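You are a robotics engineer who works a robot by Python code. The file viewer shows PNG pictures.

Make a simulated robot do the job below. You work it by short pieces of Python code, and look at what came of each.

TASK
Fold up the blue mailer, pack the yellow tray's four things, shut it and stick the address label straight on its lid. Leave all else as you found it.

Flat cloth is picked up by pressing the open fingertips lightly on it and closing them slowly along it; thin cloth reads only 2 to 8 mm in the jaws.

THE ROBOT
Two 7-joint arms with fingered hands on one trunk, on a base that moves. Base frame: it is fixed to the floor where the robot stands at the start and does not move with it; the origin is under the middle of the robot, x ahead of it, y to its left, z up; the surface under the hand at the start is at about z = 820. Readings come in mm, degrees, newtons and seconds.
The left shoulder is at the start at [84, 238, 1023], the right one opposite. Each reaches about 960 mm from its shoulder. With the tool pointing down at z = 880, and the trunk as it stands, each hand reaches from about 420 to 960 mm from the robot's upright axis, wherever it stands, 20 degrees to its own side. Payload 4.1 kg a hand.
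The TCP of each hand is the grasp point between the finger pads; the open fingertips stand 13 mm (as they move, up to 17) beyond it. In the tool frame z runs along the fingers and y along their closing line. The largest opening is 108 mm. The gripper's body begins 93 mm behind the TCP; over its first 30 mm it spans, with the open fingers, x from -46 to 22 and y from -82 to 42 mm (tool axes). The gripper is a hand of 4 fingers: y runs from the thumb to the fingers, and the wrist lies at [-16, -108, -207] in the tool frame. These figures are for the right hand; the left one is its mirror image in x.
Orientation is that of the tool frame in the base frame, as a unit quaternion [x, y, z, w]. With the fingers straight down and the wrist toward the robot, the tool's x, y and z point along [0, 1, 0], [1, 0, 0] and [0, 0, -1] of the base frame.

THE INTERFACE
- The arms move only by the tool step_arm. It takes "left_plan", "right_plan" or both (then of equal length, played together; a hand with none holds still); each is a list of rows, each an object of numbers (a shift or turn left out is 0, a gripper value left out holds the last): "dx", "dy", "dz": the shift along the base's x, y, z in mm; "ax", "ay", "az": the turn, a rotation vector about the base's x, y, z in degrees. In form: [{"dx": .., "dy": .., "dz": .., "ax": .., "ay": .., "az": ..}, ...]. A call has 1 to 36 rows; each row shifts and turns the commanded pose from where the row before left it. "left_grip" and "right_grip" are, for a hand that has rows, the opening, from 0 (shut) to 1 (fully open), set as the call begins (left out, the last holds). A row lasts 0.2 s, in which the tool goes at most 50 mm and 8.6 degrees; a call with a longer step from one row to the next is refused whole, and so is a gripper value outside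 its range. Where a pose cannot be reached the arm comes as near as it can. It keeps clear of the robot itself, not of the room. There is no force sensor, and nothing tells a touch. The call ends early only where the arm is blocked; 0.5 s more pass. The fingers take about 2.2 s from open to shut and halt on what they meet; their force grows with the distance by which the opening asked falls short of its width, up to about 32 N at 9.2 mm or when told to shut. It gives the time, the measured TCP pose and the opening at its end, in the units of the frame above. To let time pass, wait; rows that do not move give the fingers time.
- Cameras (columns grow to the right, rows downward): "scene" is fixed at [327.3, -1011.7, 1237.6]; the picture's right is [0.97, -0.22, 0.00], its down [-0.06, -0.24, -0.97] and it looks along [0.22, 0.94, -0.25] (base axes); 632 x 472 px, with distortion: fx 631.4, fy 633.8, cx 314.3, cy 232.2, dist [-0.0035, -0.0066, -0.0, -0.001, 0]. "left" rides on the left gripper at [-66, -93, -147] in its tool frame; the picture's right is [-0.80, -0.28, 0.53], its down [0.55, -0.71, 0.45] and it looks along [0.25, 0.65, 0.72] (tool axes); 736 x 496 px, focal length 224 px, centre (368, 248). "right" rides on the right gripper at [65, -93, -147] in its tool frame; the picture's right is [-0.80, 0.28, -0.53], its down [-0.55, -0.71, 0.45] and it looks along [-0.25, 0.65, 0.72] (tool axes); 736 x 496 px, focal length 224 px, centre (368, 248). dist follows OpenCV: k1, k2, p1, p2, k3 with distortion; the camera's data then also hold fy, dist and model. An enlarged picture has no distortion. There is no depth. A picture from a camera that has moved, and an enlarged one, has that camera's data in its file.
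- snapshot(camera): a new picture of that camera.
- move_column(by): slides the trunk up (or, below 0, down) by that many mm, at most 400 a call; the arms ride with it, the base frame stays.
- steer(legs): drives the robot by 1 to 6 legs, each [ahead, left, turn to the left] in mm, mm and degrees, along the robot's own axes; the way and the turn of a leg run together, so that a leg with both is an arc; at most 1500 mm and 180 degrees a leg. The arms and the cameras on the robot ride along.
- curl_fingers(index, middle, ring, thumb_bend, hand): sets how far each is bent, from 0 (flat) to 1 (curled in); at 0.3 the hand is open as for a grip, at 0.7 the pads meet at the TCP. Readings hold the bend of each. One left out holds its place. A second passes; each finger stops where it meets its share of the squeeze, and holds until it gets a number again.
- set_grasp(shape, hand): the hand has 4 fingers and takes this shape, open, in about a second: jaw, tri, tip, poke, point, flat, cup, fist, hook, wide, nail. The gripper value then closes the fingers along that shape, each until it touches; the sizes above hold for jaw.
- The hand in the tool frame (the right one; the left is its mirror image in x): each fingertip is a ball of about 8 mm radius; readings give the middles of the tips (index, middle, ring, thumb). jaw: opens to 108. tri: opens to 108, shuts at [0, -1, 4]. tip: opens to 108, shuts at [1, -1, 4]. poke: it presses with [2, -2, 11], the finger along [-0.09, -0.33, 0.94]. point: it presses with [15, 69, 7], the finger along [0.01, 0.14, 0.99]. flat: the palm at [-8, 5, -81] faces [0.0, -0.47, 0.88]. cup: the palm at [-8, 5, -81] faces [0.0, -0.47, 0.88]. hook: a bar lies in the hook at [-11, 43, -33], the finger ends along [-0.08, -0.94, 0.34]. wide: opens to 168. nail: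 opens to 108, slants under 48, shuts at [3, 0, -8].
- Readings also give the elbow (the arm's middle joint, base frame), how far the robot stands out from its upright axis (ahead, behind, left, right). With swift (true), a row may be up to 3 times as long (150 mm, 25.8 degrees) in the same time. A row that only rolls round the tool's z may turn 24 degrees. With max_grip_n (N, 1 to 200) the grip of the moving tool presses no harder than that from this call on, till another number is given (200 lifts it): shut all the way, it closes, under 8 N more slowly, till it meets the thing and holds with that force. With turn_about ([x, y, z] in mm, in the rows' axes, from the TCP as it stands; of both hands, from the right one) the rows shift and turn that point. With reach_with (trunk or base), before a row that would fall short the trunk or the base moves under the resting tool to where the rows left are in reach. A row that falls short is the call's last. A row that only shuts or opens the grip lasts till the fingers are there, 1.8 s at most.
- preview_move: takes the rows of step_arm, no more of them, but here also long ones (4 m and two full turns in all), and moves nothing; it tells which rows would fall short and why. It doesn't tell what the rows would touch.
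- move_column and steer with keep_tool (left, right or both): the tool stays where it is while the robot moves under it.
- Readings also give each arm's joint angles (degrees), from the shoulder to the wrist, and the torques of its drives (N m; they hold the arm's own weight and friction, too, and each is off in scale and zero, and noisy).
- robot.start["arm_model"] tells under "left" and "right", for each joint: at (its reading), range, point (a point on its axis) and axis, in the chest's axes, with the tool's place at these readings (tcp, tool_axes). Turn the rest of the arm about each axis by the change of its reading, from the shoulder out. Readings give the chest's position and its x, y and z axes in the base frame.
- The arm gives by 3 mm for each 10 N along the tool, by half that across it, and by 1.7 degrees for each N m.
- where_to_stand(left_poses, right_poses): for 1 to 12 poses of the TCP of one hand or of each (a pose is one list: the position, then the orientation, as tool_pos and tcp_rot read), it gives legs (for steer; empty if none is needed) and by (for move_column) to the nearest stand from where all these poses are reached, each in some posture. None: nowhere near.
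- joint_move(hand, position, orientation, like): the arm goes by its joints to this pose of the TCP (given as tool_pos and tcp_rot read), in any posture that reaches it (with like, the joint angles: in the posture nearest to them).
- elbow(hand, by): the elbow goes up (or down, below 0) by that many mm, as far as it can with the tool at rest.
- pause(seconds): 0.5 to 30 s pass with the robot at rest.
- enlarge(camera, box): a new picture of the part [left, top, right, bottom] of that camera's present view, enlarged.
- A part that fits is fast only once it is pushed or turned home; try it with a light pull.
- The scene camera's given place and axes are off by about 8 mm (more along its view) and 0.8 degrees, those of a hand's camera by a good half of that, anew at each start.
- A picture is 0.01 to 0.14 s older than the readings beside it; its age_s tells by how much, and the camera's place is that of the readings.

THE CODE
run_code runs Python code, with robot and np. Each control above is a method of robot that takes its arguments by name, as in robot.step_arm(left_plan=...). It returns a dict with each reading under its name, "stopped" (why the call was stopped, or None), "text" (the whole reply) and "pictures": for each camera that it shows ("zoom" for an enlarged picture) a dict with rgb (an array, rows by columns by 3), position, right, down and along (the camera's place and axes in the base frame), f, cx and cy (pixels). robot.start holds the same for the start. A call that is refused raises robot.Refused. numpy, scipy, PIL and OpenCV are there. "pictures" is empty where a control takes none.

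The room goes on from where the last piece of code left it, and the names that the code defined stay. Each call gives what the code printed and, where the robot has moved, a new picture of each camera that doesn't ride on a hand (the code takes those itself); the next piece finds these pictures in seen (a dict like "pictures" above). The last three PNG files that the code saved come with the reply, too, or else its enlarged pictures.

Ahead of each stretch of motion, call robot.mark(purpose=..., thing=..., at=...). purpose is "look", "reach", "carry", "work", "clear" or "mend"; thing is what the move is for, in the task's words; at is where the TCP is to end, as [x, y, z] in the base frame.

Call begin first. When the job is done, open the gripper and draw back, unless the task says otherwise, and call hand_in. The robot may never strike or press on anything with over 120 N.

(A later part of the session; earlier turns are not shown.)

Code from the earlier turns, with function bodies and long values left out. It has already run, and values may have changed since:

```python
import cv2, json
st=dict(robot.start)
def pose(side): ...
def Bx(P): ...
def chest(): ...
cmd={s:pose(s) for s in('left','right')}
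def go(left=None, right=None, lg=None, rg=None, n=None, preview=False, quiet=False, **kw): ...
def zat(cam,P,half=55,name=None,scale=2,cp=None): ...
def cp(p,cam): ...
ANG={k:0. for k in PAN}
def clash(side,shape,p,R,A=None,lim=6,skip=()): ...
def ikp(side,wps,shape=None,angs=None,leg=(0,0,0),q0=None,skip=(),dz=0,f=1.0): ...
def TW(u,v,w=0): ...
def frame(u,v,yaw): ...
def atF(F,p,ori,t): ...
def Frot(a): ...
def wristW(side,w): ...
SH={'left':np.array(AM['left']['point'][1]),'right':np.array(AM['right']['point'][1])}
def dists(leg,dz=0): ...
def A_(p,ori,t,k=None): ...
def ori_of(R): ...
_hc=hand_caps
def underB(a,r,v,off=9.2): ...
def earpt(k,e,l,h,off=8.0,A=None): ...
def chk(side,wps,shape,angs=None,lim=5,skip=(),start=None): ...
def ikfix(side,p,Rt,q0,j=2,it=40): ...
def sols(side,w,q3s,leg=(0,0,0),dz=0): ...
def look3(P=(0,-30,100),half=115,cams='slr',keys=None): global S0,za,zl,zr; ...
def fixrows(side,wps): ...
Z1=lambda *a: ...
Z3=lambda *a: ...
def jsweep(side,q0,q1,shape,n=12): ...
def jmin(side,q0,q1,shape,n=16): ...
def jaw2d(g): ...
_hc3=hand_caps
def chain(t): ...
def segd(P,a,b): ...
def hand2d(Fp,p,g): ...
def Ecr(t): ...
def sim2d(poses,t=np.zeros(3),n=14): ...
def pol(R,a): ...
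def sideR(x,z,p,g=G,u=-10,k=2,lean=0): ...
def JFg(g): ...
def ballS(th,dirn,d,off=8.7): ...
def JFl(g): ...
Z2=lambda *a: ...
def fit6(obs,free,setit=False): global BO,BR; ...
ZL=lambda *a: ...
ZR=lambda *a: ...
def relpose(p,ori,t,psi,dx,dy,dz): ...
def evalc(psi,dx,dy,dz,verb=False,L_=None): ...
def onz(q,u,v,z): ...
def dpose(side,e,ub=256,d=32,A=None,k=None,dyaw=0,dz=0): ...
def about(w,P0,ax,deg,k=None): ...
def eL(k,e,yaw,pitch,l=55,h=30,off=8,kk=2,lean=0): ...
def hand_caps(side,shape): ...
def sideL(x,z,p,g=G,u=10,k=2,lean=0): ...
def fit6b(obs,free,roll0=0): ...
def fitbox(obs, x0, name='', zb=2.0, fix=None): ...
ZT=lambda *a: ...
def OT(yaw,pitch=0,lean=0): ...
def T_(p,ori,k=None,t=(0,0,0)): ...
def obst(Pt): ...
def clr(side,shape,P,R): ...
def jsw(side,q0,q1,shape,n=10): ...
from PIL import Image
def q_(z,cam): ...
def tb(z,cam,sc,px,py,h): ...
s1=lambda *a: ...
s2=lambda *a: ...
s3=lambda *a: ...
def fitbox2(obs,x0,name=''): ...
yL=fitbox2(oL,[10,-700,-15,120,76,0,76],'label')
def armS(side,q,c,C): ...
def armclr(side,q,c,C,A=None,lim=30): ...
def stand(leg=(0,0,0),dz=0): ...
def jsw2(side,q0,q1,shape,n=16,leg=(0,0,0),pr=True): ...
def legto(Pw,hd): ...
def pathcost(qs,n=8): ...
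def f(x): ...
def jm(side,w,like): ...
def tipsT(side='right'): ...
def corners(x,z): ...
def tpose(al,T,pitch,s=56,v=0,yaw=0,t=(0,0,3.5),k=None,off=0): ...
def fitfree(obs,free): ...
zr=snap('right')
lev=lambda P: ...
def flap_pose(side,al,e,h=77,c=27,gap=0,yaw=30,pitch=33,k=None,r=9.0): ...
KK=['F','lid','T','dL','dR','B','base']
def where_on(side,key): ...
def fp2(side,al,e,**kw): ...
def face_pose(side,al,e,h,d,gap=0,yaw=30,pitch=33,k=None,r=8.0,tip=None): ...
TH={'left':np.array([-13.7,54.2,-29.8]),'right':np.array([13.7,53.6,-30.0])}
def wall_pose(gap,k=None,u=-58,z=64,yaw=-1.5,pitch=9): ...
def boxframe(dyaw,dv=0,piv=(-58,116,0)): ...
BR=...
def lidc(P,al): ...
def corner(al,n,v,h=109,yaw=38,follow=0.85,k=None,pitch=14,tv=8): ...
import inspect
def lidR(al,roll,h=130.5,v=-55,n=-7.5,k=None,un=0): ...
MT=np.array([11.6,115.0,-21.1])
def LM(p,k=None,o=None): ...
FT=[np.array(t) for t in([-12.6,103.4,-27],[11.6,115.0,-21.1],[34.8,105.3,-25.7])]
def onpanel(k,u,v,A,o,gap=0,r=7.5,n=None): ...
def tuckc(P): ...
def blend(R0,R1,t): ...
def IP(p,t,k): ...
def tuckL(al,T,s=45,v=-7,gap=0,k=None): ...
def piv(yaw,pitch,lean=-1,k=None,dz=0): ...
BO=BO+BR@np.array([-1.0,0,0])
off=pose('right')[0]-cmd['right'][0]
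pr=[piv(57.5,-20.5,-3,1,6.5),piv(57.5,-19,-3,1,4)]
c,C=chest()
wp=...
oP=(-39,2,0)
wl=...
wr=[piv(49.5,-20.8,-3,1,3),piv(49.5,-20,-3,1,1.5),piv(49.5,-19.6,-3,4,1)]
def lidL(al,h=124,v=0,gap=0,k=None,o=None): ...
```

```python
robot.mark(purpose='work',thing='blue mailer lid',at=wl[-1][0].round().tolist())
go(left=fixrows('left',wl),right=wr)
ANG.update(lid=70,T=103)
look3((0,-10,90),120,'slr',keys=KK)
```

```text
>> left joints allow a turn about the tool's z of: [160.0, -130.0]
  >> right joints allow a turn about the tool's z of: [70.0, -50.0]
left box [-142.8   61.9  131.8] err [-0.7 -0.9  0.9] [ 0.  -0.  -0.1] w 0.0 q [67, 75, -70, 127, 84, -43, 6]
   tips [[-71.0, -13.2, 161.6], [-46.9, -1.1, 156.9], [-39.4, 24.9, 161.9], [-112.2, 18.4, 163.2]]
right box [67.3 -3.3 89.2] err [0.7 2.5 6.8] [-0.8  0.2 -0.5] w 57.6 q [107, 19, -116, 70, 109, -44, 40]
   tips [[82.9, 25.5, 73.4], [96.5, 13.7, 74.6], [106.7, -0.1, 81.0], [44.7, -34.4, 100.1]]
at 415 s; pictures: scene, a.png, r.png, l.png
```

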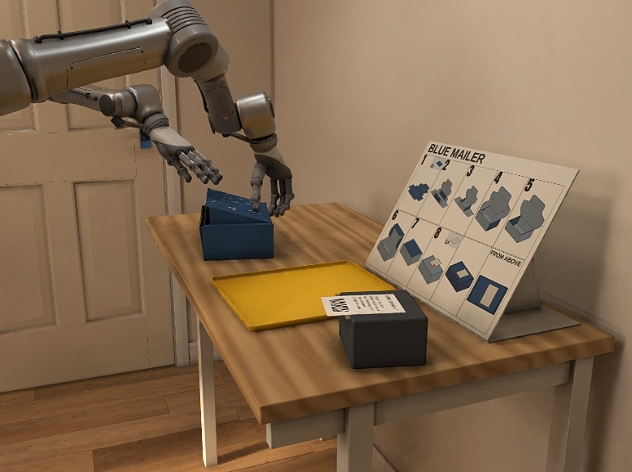

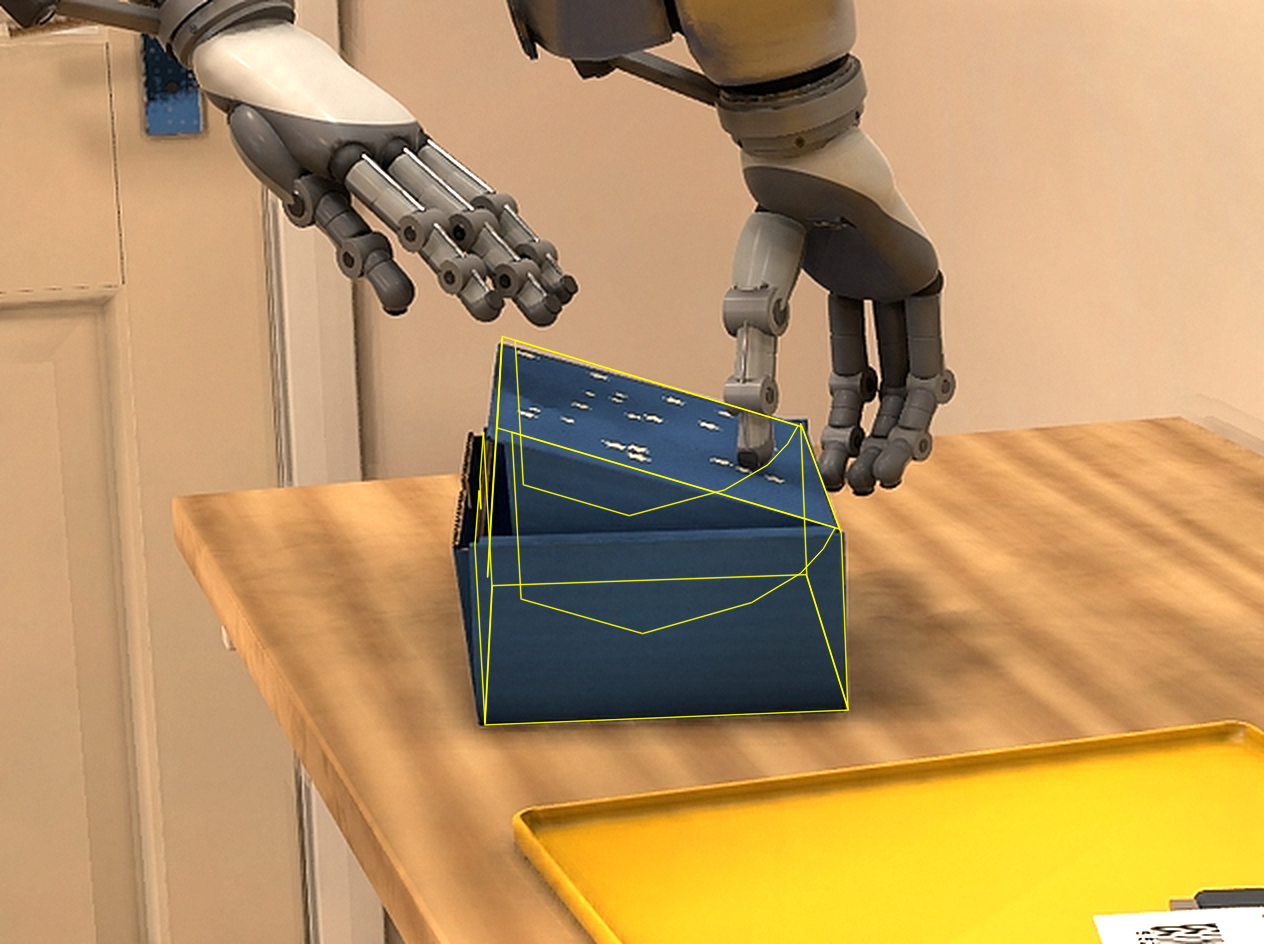

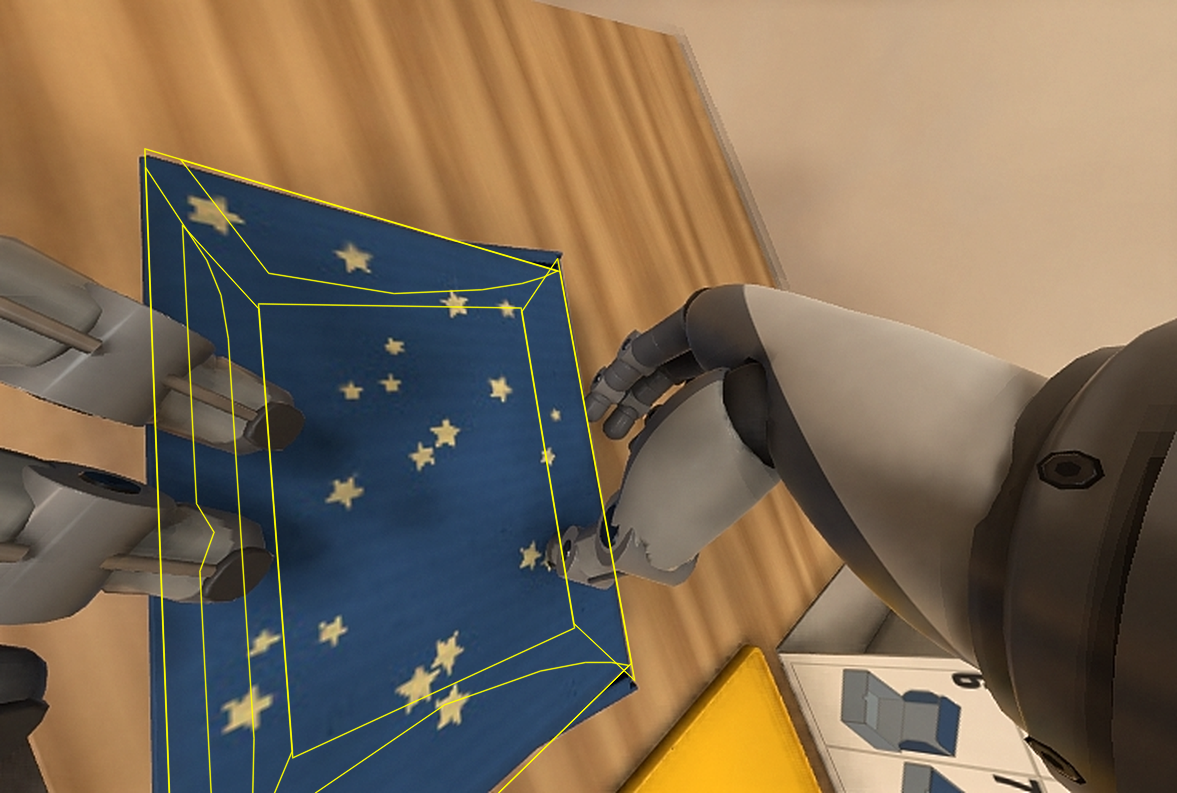

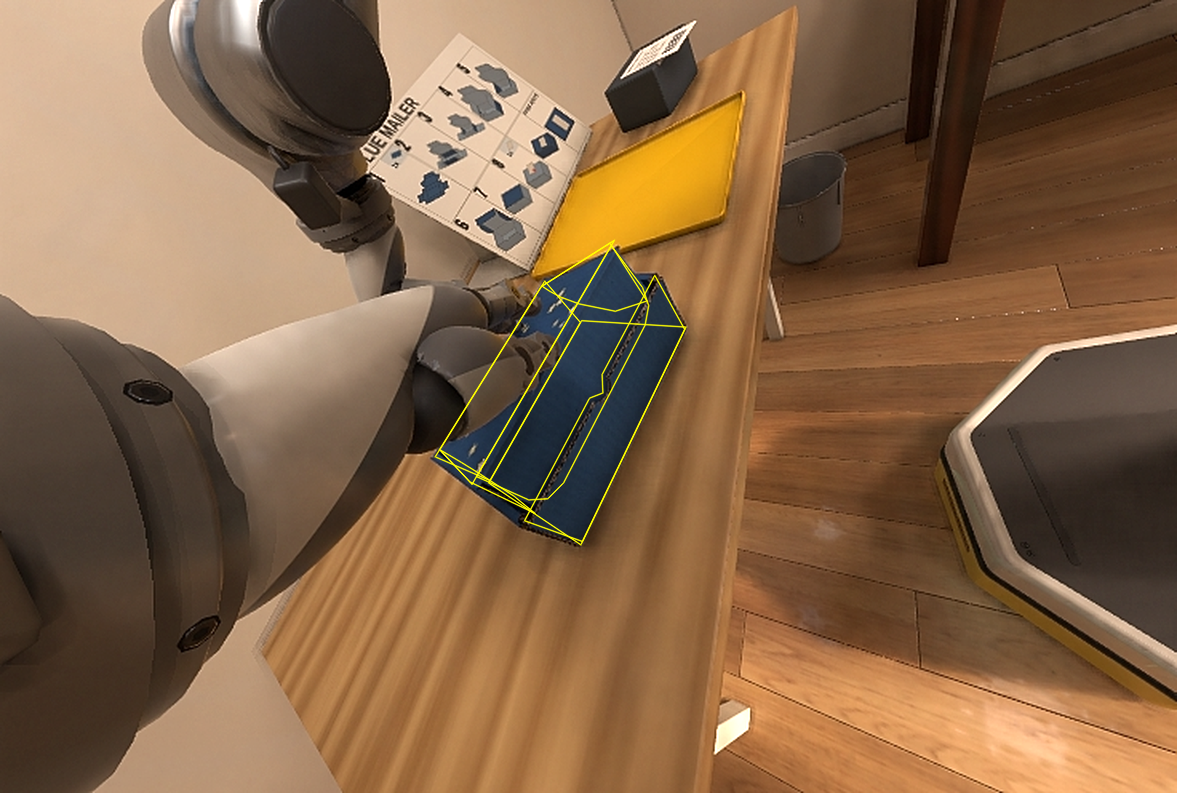

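```python
pr=[lidL(a,h=120,k=k_) for a,k_ in((71,1),(76,1),(81,1),(85,1),(88.5,1))]
print([Bx(w[0]+w[1]@MT).round().tolist() for w in pr])
robot.mark(purpose='work',thing='blue mailer lid',at=pr[-1][0].round().tolist())
go(left=fixrows('left',pr))
ANG.update(lid=88,T=92)
look3((0,-10,70),120,'slr',keys=KK)
```

```text
[[-36.0, 0.0, 125.0], [-40.0, 0.0, 113.0], [-43.0, -0.0, 103.0], [-45.0, -0.0, 95.0], [-45.0, 0.0, 88.0]]
  >> left joints allow a turn about the tool's z of: [130.0, -140.0]
left box [-140.6   62.6   62.9] err [ 0.8 -0.3  0.5] [-0.4 -0.5  0. ] w 103.8 q [60, 72, -72, 124, 74, -39, 7]
   tips [[-68.9, -12.2, 93.8], [-44.3, -1.7, 91.0], [-37.4, 26.1, 94.1], [-110.2, 19.4, 94.9]]
at 417 s; pictures: scene, a.png, r.png, l.png
```

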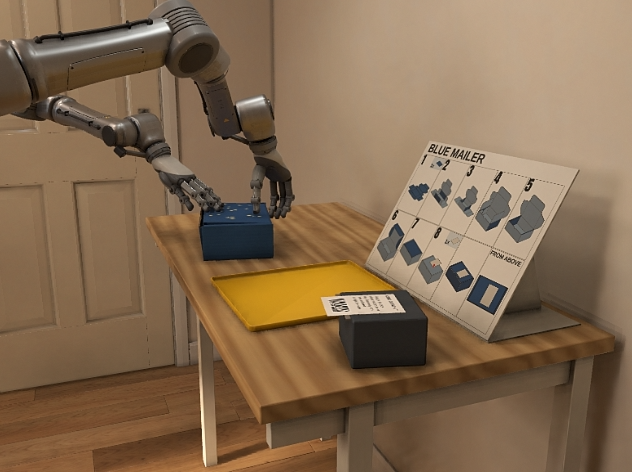

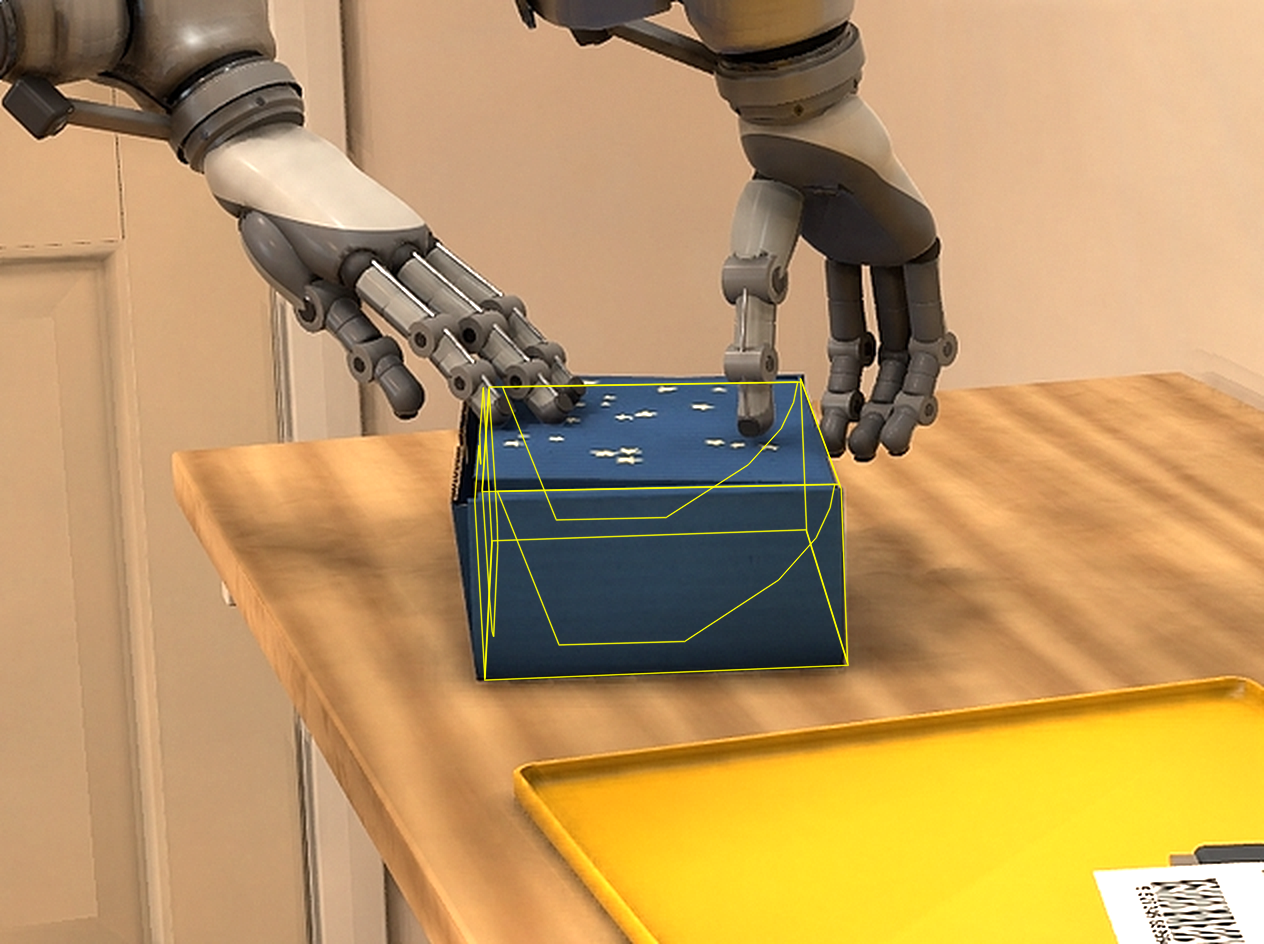

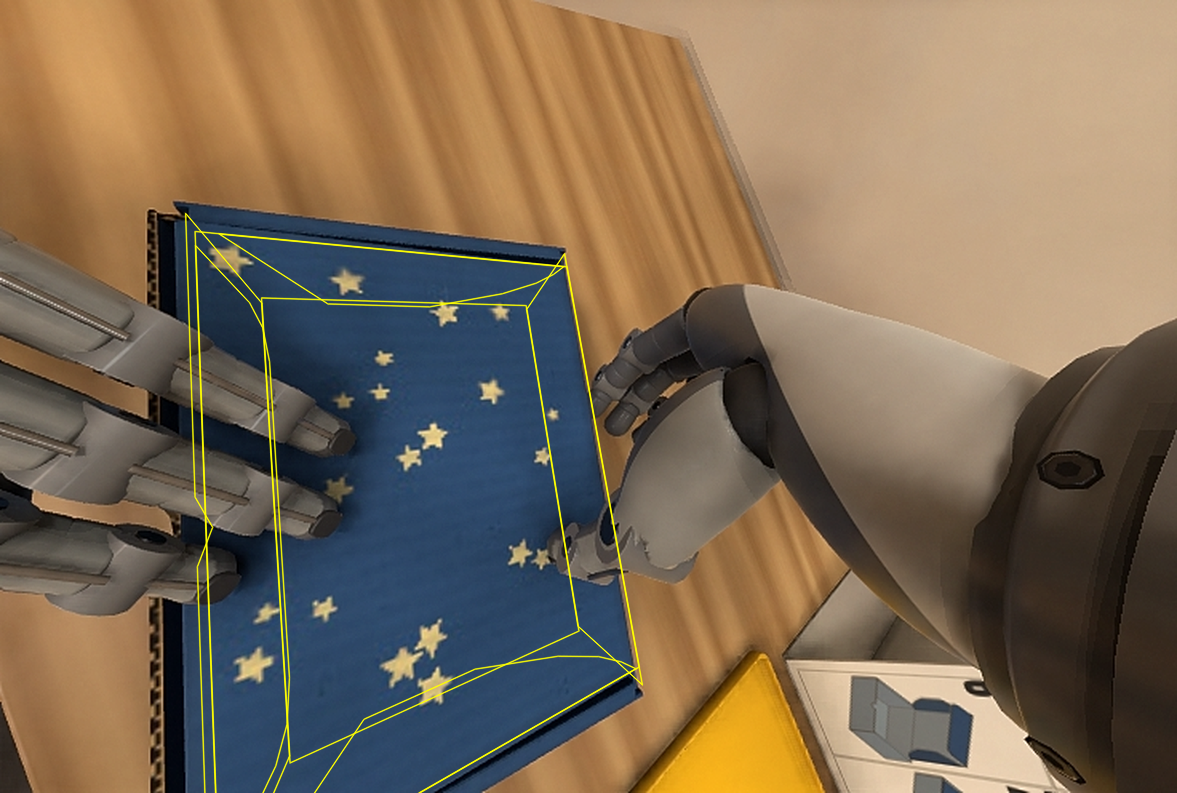

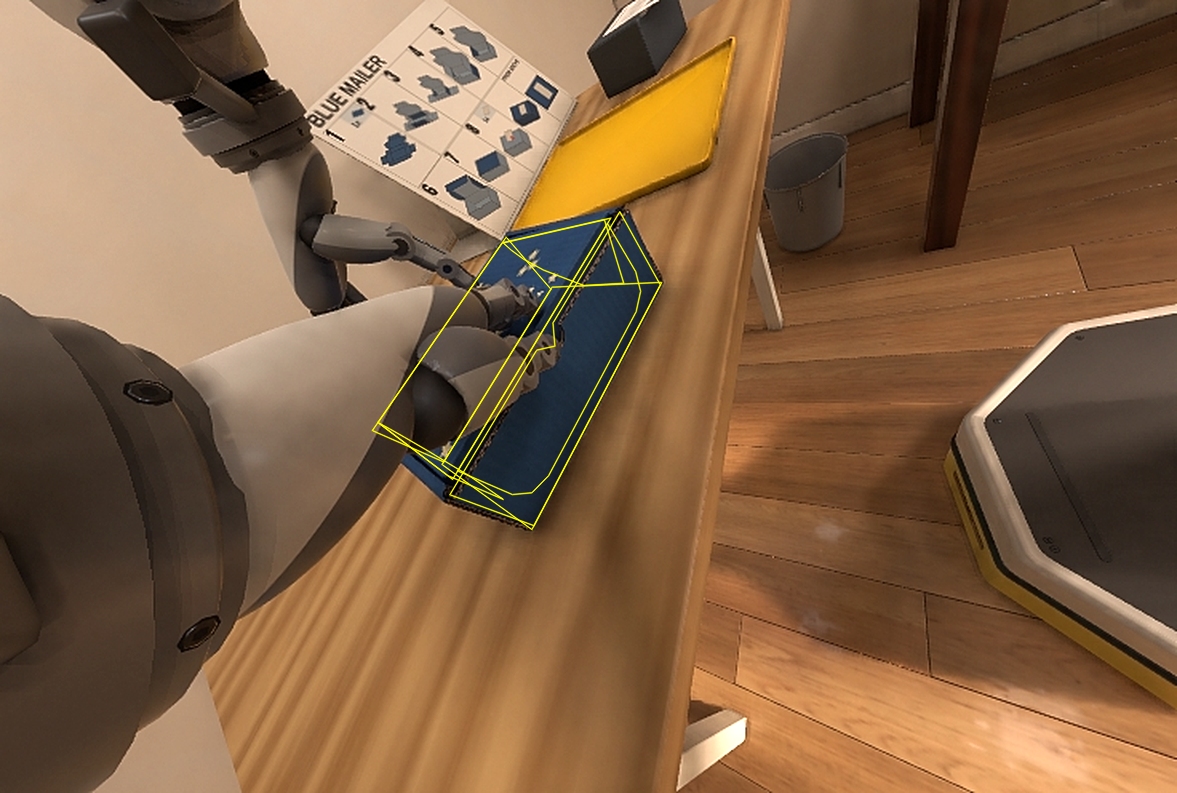

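```python
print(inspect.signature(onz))
q=cp(zr,'right')
for n,(x,y) in dict(Ftop=(148,210),Fmid=(152,700),SLfront=(175,202),SLback=(566,248),SRback=(642,695),lidFL=(174,217)).items():
    print(n,Bx(onz(q,np.array([x,y])/1.6,820.5+78)).round(1) if False else '',end=' ')
    d=q['right']*(x/1.6-q['cx'])/q['f']+q['down']*(y/1.6-q['cy'])/q['f']+q['along'];t=(820.5+78.5-q['position'][2])/d[2];print(Bx(q['position']+t*d).round(1))
ANG.update(F=84,lid=89.5)
P0=cmd['left'][0]+cmd['left'][1]@MT;print(Bx(P0))
b=Bx(P0)
wl=[LM(b+[0,0,-6],1,oP),LM(b+[0,0,-6],1,(-39,10,0)),LM(b+[2,0,-5],1,(-39,18,0)),LM(b+[12,0,-4],1,(-39,20,0)),LM(b+[20.5,0,-4],2,(-39,20,0))]
TL=np.array(st['left_fingertips'][3])
for w in wl: print([Bx(w[0]+w[1]@t).round().tolist() for t in FT+[TL]],clash('left','flat',w[0],w[1],ANG,lim=3))
```

```text
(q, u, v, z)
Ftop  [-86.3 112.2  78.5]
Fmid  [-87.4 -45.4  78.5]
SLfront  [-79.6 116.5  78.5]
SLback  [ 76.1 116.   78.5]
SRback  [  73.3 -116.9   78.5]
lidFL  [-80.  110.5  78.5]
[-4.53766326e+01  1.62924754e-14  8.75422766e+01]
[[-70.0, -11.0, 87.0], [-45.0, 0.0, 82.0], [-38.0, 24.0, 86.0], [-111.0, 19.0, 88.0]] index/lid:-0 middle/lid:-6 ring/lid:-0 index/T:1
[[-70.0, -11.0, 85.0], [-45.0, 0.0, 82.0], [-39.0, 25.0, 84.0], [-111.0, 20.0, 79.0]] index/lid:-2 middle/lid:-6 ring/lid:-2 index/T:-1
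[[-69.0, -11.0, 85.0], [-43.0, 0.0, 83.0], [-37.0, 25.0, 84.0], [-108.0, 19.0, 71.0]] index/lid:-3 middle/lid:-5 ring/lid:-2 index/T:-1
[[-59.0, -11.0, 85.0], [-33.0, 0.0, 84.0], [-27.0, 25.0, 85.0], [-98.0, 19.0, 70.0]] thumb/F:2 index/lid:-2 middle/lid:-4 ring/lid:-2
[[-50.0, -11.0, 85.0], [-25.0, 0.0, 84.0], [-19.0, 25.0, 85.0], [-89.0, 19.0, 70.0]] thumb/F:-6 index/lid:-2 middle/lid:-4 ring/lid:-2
at 417 s; pictures: none, as the robot has not moved
```

```python
wl=[LM(b+[0,0,-6],1,oP),LM(b+[0,0,-6.5],1,(-39,10,0)),LM(b+[2,0,-5.5],1,(-39,18,0)),LM(b+[12,0,-4.5],1,(-39,20,0)),LM(b+[22.5,0,-4],2,(-39,20,0))]
robot.mark(purpose='work',thing='blue mailer lid and front wall',at=wl[-1][0].round().tolist())
go(left=fixrows('left',wl))
ANG.update(lid=90,T=91,F=89.5)
look3((0,-10,70),120,'slr',keys=['F','lid','base'])
```

```text
>> left joints allow a turn about the tool's z of: [0.0, 0.0]
left box [-108.2   54.7   25.6] err [0.3 0.3 1.2] [-0.  -0.4 -0.3] w 103.8 q [51, 69, -72, 118, 72, -16, -1]
   tips [[-48.9, -10.8, 86.4], [-24.8, -1.0, 84.2], [-16.5, 26.5, 86.9], [-87.6, 18.9, 71.4]]
at 418 s; pictures: scene, a.png, r.png, l.png
```

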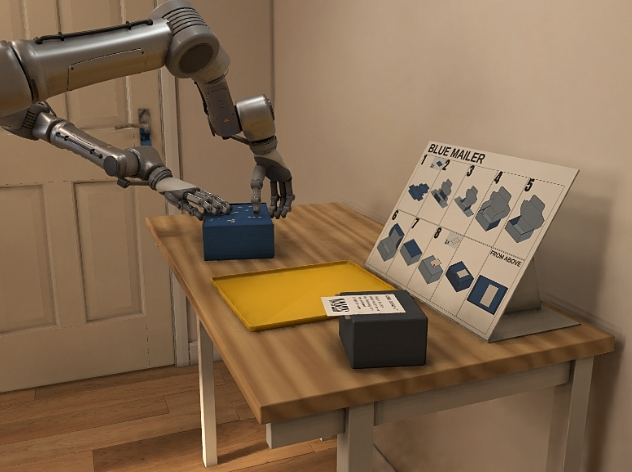

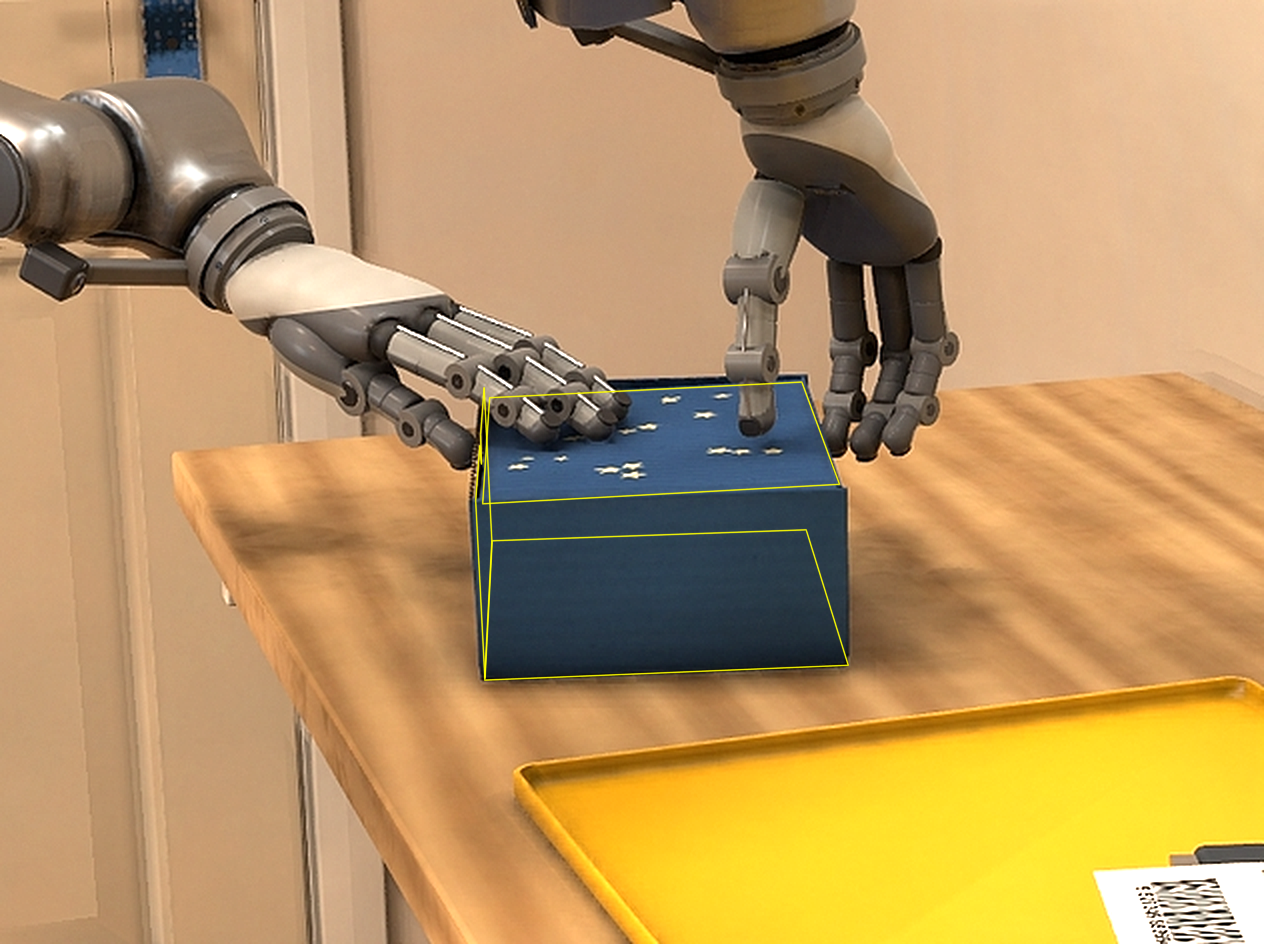

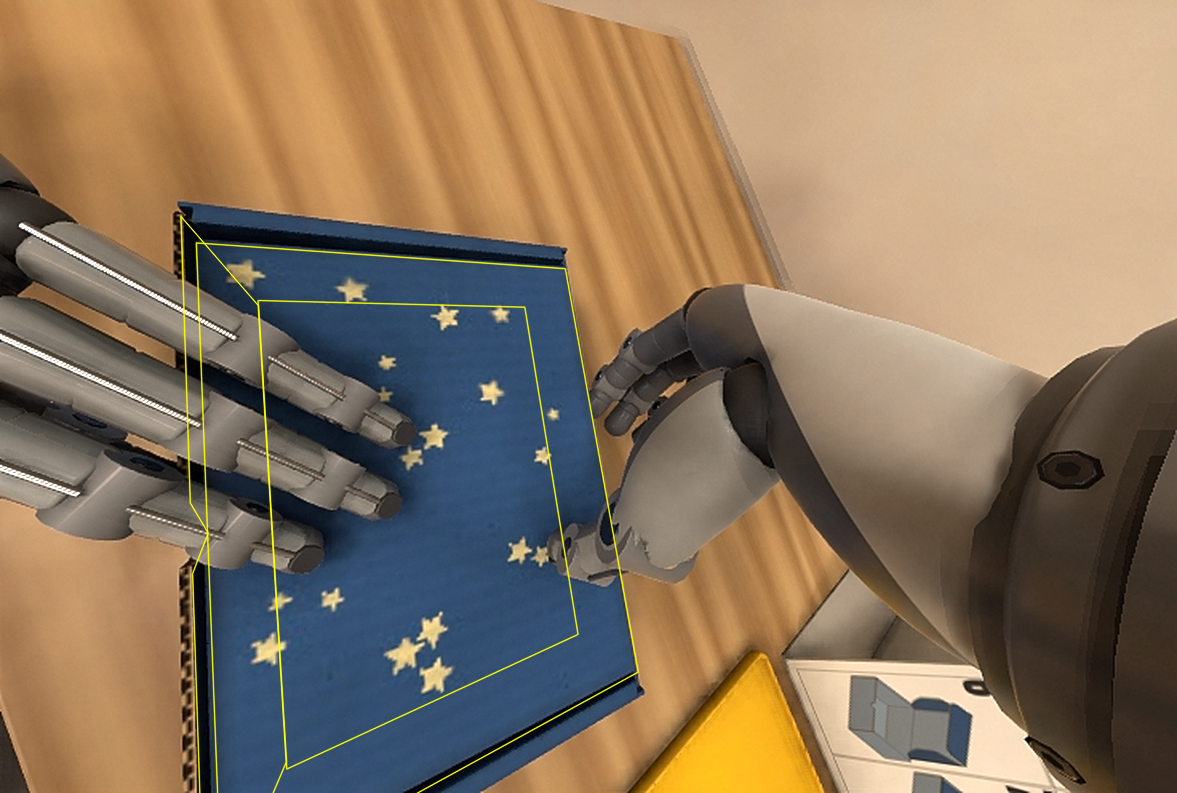

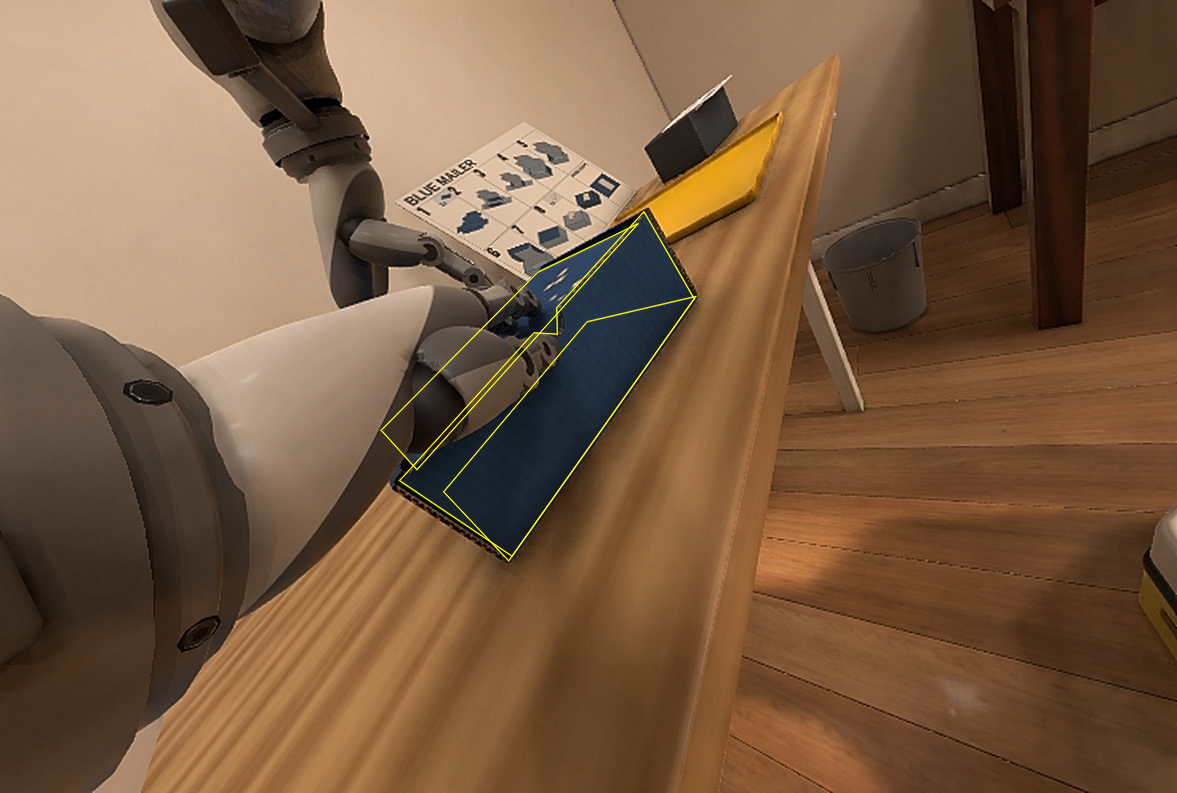

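```python
z1=zat('scene',TW(20,-705,60),half=62);Image.fromarray(np.clip(np.array(Image.fromarray(z1['rgb']).resize((z1['rgb'].shape[1]*2,z1['rgb'].shape[0]*2),Image.LANCZOS))*1.7,0,255).astype(np.uint8)).save('a.png')
z2=robot.enlarge(camera='scene',box=[400,235,520,325])['pictures']['zoom'];Image.fromarray(np.clip(np.array(Image.fromarray(z2['rgb']).resize((z2['rgb'].shape[1]*2,z2['rgb'].shape[0]*2),Image.LANCZOS))*1.4,0,255).astype(np.uint8)).save('b.png')
print(yL); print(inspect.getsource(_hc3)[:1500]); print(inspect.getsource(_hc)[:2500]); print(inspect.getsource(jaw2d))
```

```text
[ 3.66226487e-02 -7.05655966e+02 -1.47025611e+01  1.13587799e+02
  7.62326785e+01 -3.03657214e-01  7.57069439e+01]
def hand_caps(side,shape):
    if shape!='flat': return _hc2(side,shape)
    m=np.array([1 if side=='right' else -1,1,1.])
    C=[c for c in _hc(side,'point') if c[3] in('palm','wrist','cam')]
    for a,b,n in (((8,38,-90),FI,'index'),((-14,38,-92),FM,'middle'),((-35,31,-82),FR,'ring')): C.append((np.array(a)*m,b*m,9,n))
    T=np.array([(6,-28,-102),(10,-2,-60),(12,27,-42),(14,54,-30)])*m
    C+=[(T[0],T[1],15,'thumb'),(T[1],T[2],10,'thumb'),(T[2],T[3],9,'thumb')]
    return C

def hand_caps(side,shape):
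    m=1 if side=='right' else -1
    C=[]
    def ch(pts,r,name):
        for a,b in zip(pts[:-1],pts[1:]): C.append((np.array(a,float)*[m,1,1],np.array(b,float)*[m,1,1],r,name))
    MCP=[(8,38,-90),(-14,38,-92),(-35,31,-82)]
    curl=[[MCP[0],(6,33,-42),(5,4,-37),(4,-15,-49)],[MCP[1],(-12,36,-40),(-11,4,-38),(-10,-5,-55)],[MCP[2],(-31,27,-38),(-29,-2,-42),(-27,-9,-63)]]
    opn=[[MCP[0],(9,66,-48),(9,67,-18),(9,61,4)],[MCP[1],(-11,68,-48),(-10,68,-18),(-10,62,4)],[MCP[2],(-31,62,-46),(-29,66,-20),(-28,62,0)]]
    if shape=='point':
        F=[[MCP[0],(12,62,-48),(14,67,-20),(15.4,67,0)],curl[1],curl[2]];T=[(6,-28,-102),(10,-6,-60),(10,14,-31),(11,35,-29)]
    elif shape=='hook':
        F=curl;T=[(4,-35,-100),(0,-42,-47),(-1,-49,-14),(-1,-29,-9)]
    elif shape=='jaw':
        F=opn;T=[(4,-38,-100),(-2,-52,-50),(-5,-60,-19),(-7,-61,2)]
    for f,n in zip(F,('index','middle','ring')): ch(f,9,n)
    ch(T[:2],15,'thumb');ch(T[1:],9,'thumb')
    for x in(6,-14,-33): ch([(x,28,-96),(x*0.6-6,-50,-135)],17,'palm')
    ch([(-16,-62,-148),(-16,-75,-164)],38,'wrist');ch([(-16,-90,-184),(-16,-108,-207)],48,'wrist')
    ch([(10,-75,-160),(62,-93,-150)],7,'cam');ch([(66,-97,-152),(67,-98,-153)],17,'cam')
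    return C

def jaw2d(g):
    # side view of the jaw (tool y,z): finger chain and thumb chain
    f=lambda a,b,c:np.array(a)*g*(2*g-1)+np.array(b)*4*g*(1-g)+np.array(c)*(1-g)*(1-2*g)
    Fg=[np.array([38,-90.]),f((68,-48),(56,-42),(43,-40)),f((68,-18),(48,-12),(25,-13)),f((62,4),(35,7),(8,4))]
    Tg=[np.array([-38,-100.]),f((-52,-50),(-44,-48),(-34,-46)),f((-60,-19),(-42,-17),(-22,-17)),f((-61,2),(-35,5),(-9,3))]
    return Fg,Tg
at 418 s; pictures: a.png, b.png
```

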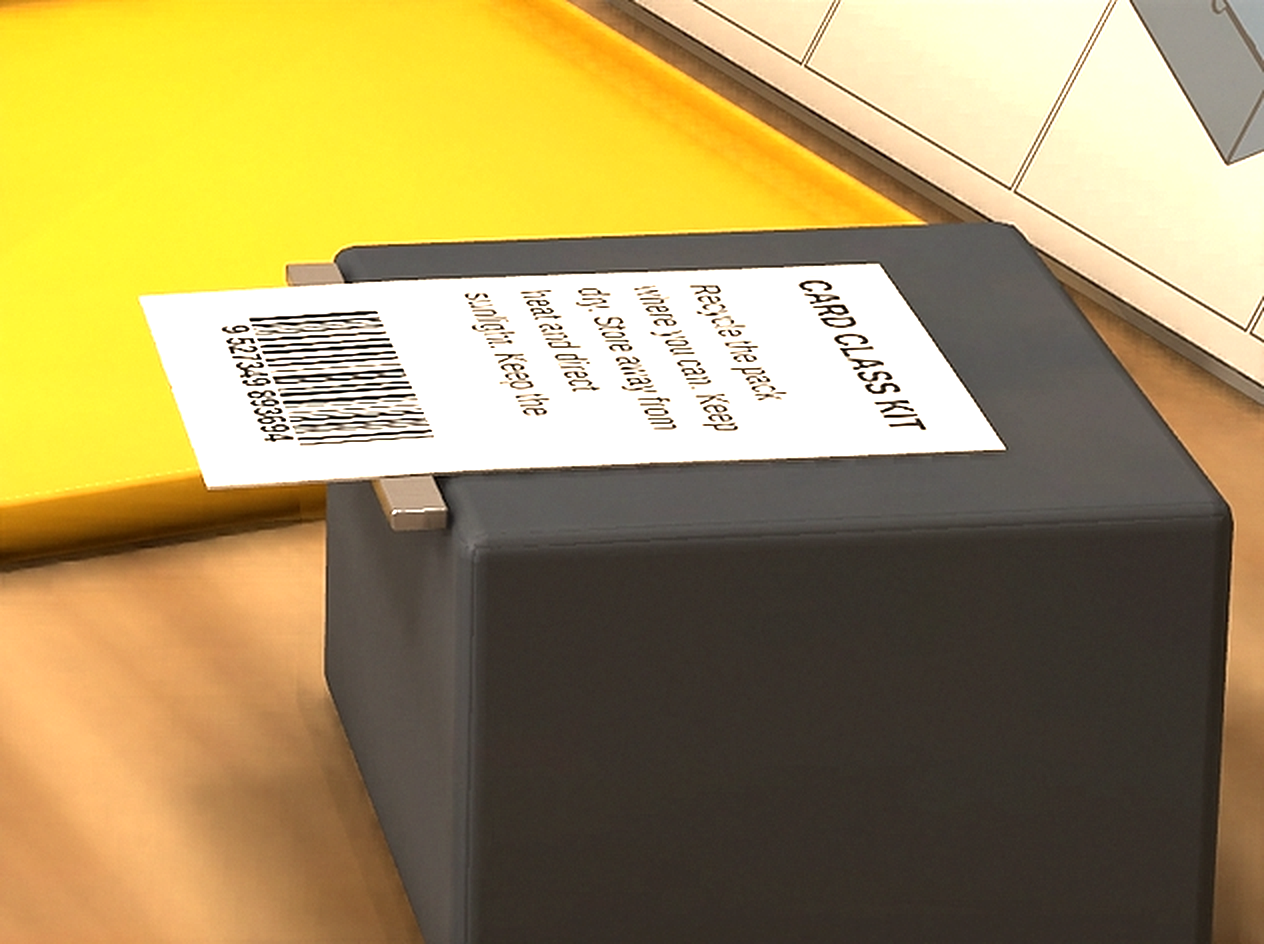

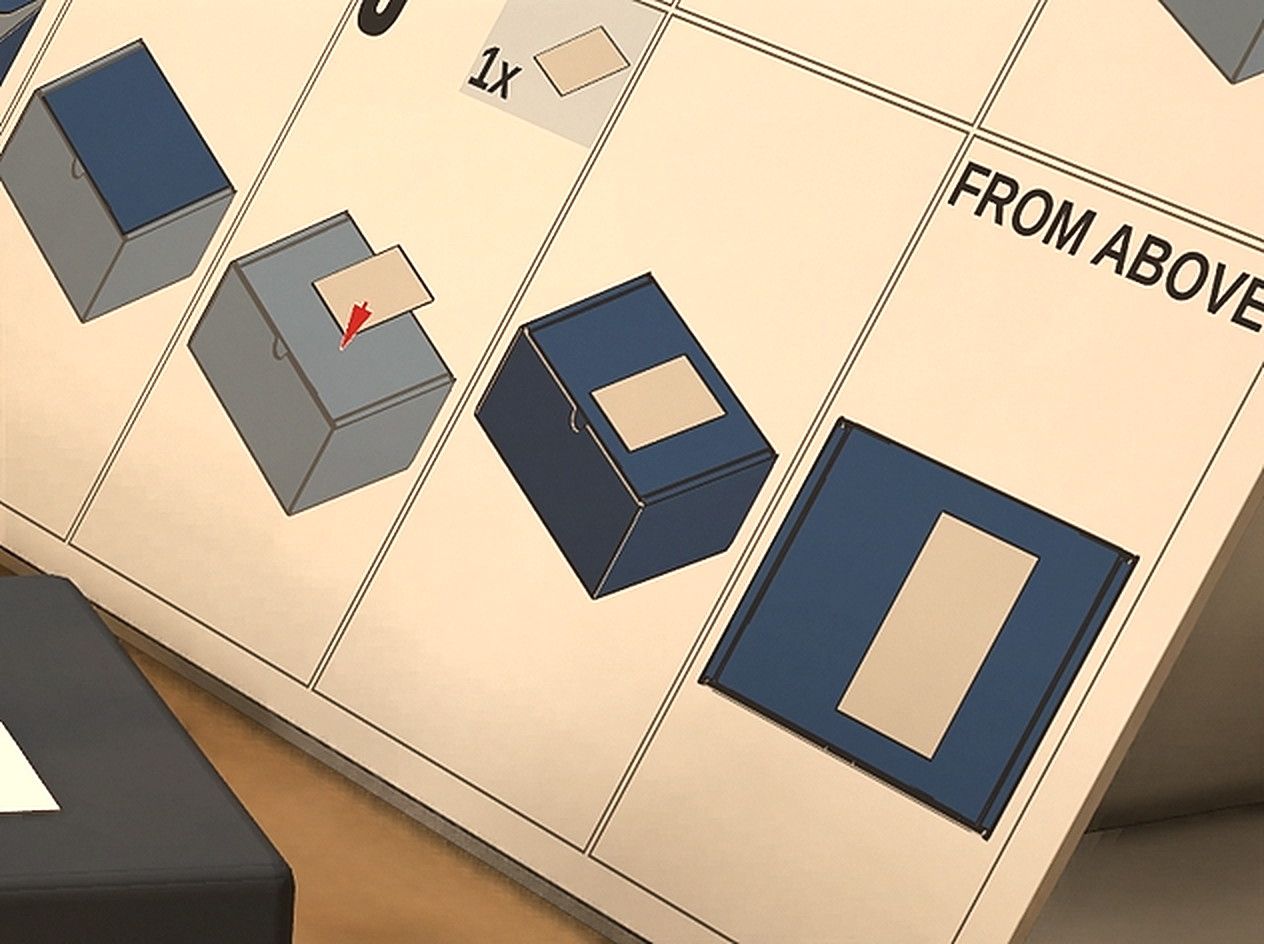

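```python
z3=robot.enlarge(camera='scene',box=[462,270,512,318])['pictures']['zoom'];im=z3['rgb'];print(im.shape)
s=2.0
big=np.clip(np.array(Image.fromarray(im).resize((int(im.shape[1]*s),int(im.shape[0]*s)),Image.LANCZOS))*1.4,0,255).astype(np.uint8);Image.fromarray(big).save('b.png')
box=np.float32([(840,419),(1138,559),(989,839),(699,683)]);lab=np.float32([(944,512),(1040,557),(933,760),(837,709)])
H=cv2.getPerspectiveTransform(box,np.float32([(77.5,116.5),(77.5,-116.5),(-77.5,-116.5),(-77.5,116.5)]))
L=cv2.perspectiveTransform(lab[None],H)[0];print(L.round(1),L.mean(0))
box=np.float32([(524,325),(650,273),(777,455),(641,505)]);lab=np.float32([(591,391),(686,354),(726,412),(631,451)])
H=cv2.getPerspectiveTransform(box,np.float32([(-77.5,116.5),(77.5,116.5),(77.5,-116.5),(-77.5,-116.5)]))
L=cv2.perspectiveTransform(lab[None],H)[0];print(L.round(1),L.mean(0))
```

```text
(472, 632, 3)
[[ 57.3  17.2]
 [ 57.7 -57.1]
 [-56.2 -57.8]
 [-56.   18.4]] [  0.67647934 -19.852526  ]
[[-54.1  18.4]
 [ 58.7  17.9]
 [ 58.6 -55.8]
 [-53.6 -58.8]] [  2.4184685 -19.56762  ]
at 418 s; pictures: b.png
```

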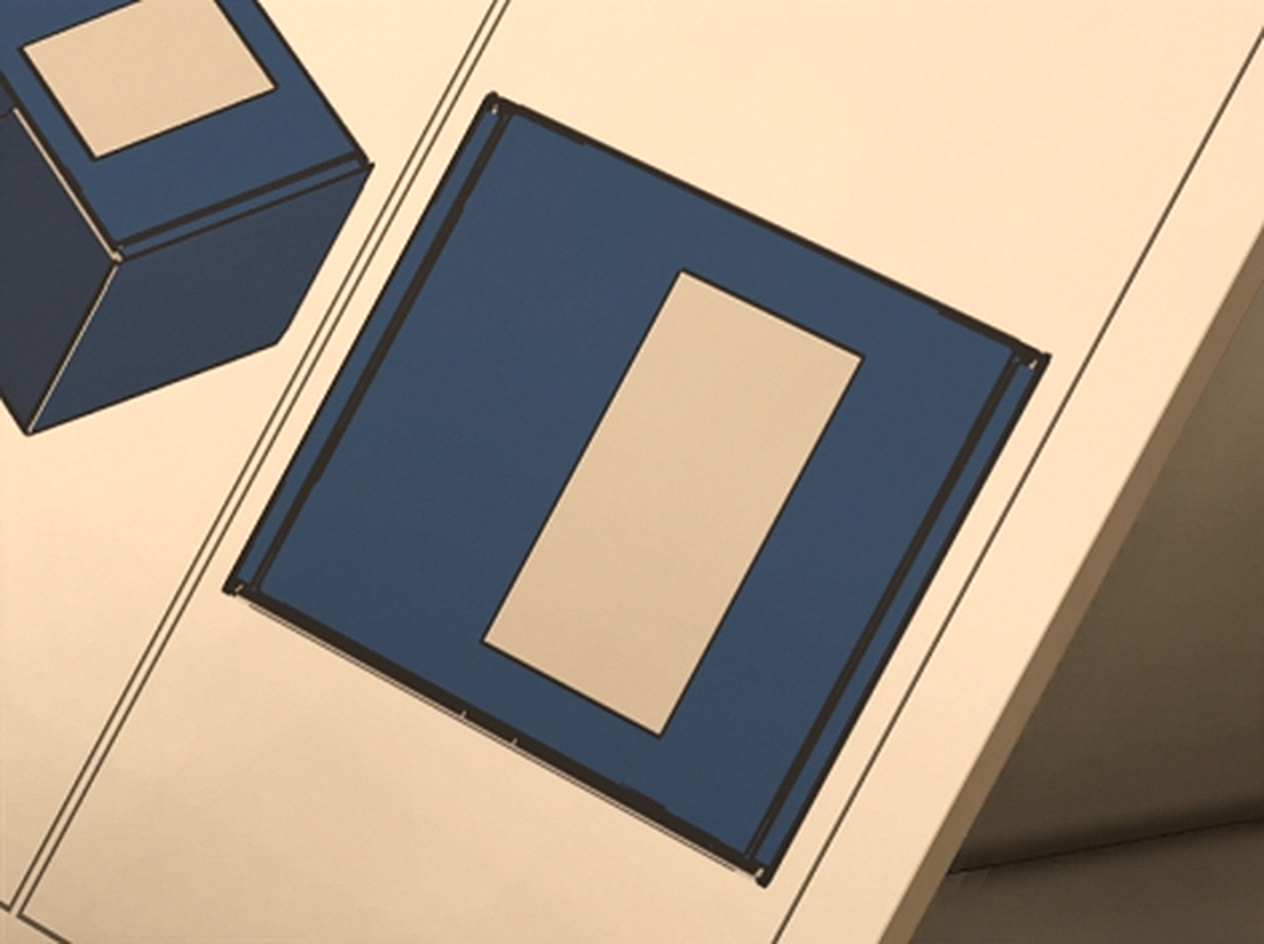

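```python
b=Bx(cmd['left'][0]+cmd['left'][1]@MT)
wl=fixrows('left',[LM(b+[-6,0,8],1,(-39,18,0)),LM(b+[-10,14,42],1,(-44,12,0)),LM((-5,70,160),3,(-60,2,0))])
chk('left',wl,'flat',lim=6)
q=ikp('left',wl[-1:])
r=go(left=wl,preview=True)
```

```text
0 [-116   56   36] wr 476 thumb/F:2 index/lid:3 middle/lid:1 ring/lid:3 thumb/lid:5 thumb/T:5
1 [-119   81   81] wr 490 
2 [-72 163 135] wr 606 
[-72 163 135] [ 60  58 -44  89 107 -74 -45] e 0.0 mg 41 elbT [-405.  299.  300.] 
every row is in reach
left fingertips at the last pose, as now bent (base frame): [[438.0, 530.0, 985.0], [465.0, 531.0, 979.0], [483.0, 550.0, 985.0], [415.0, 575.0, 987.0]]
at 418 s; pictures: scene
```

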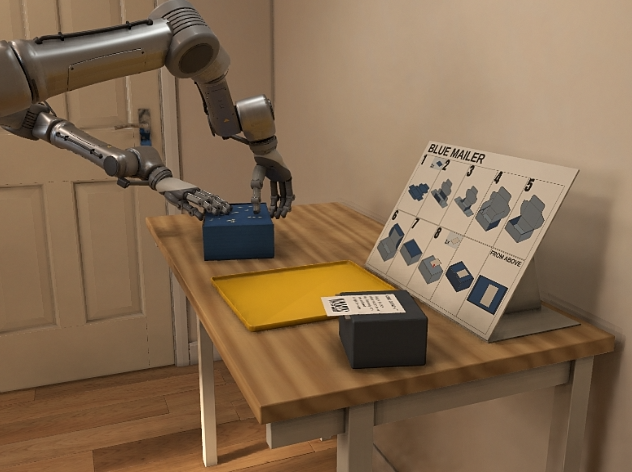

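```python
robot.mark(purpose='clear',thing='blue mailer lid',at=wl[-1][0].round().tolist())
go(left=wl)
look3((0,-10,70),120,'slr',keys=['F','lid','base'])
```

```text
>> left joints allow a turn about the tool's z of: [130.0, -200.0]
left box [-71.5 162.6 133.9] err [ 0.7 -0.5 -1. ] [ 0.1 -0.1 -0. ] w 103.8 q [72, 65, -64, 90, 119, -63, -50]
   tips [[-31.7, 67.6, 164.0], [-4.7, 69.1, 158.6], [10.7, 90.2, 164.0], [-57.5, 109.7, 166.4]]
at 421 s; pictures: scene, a.png, r.png, l.png
```

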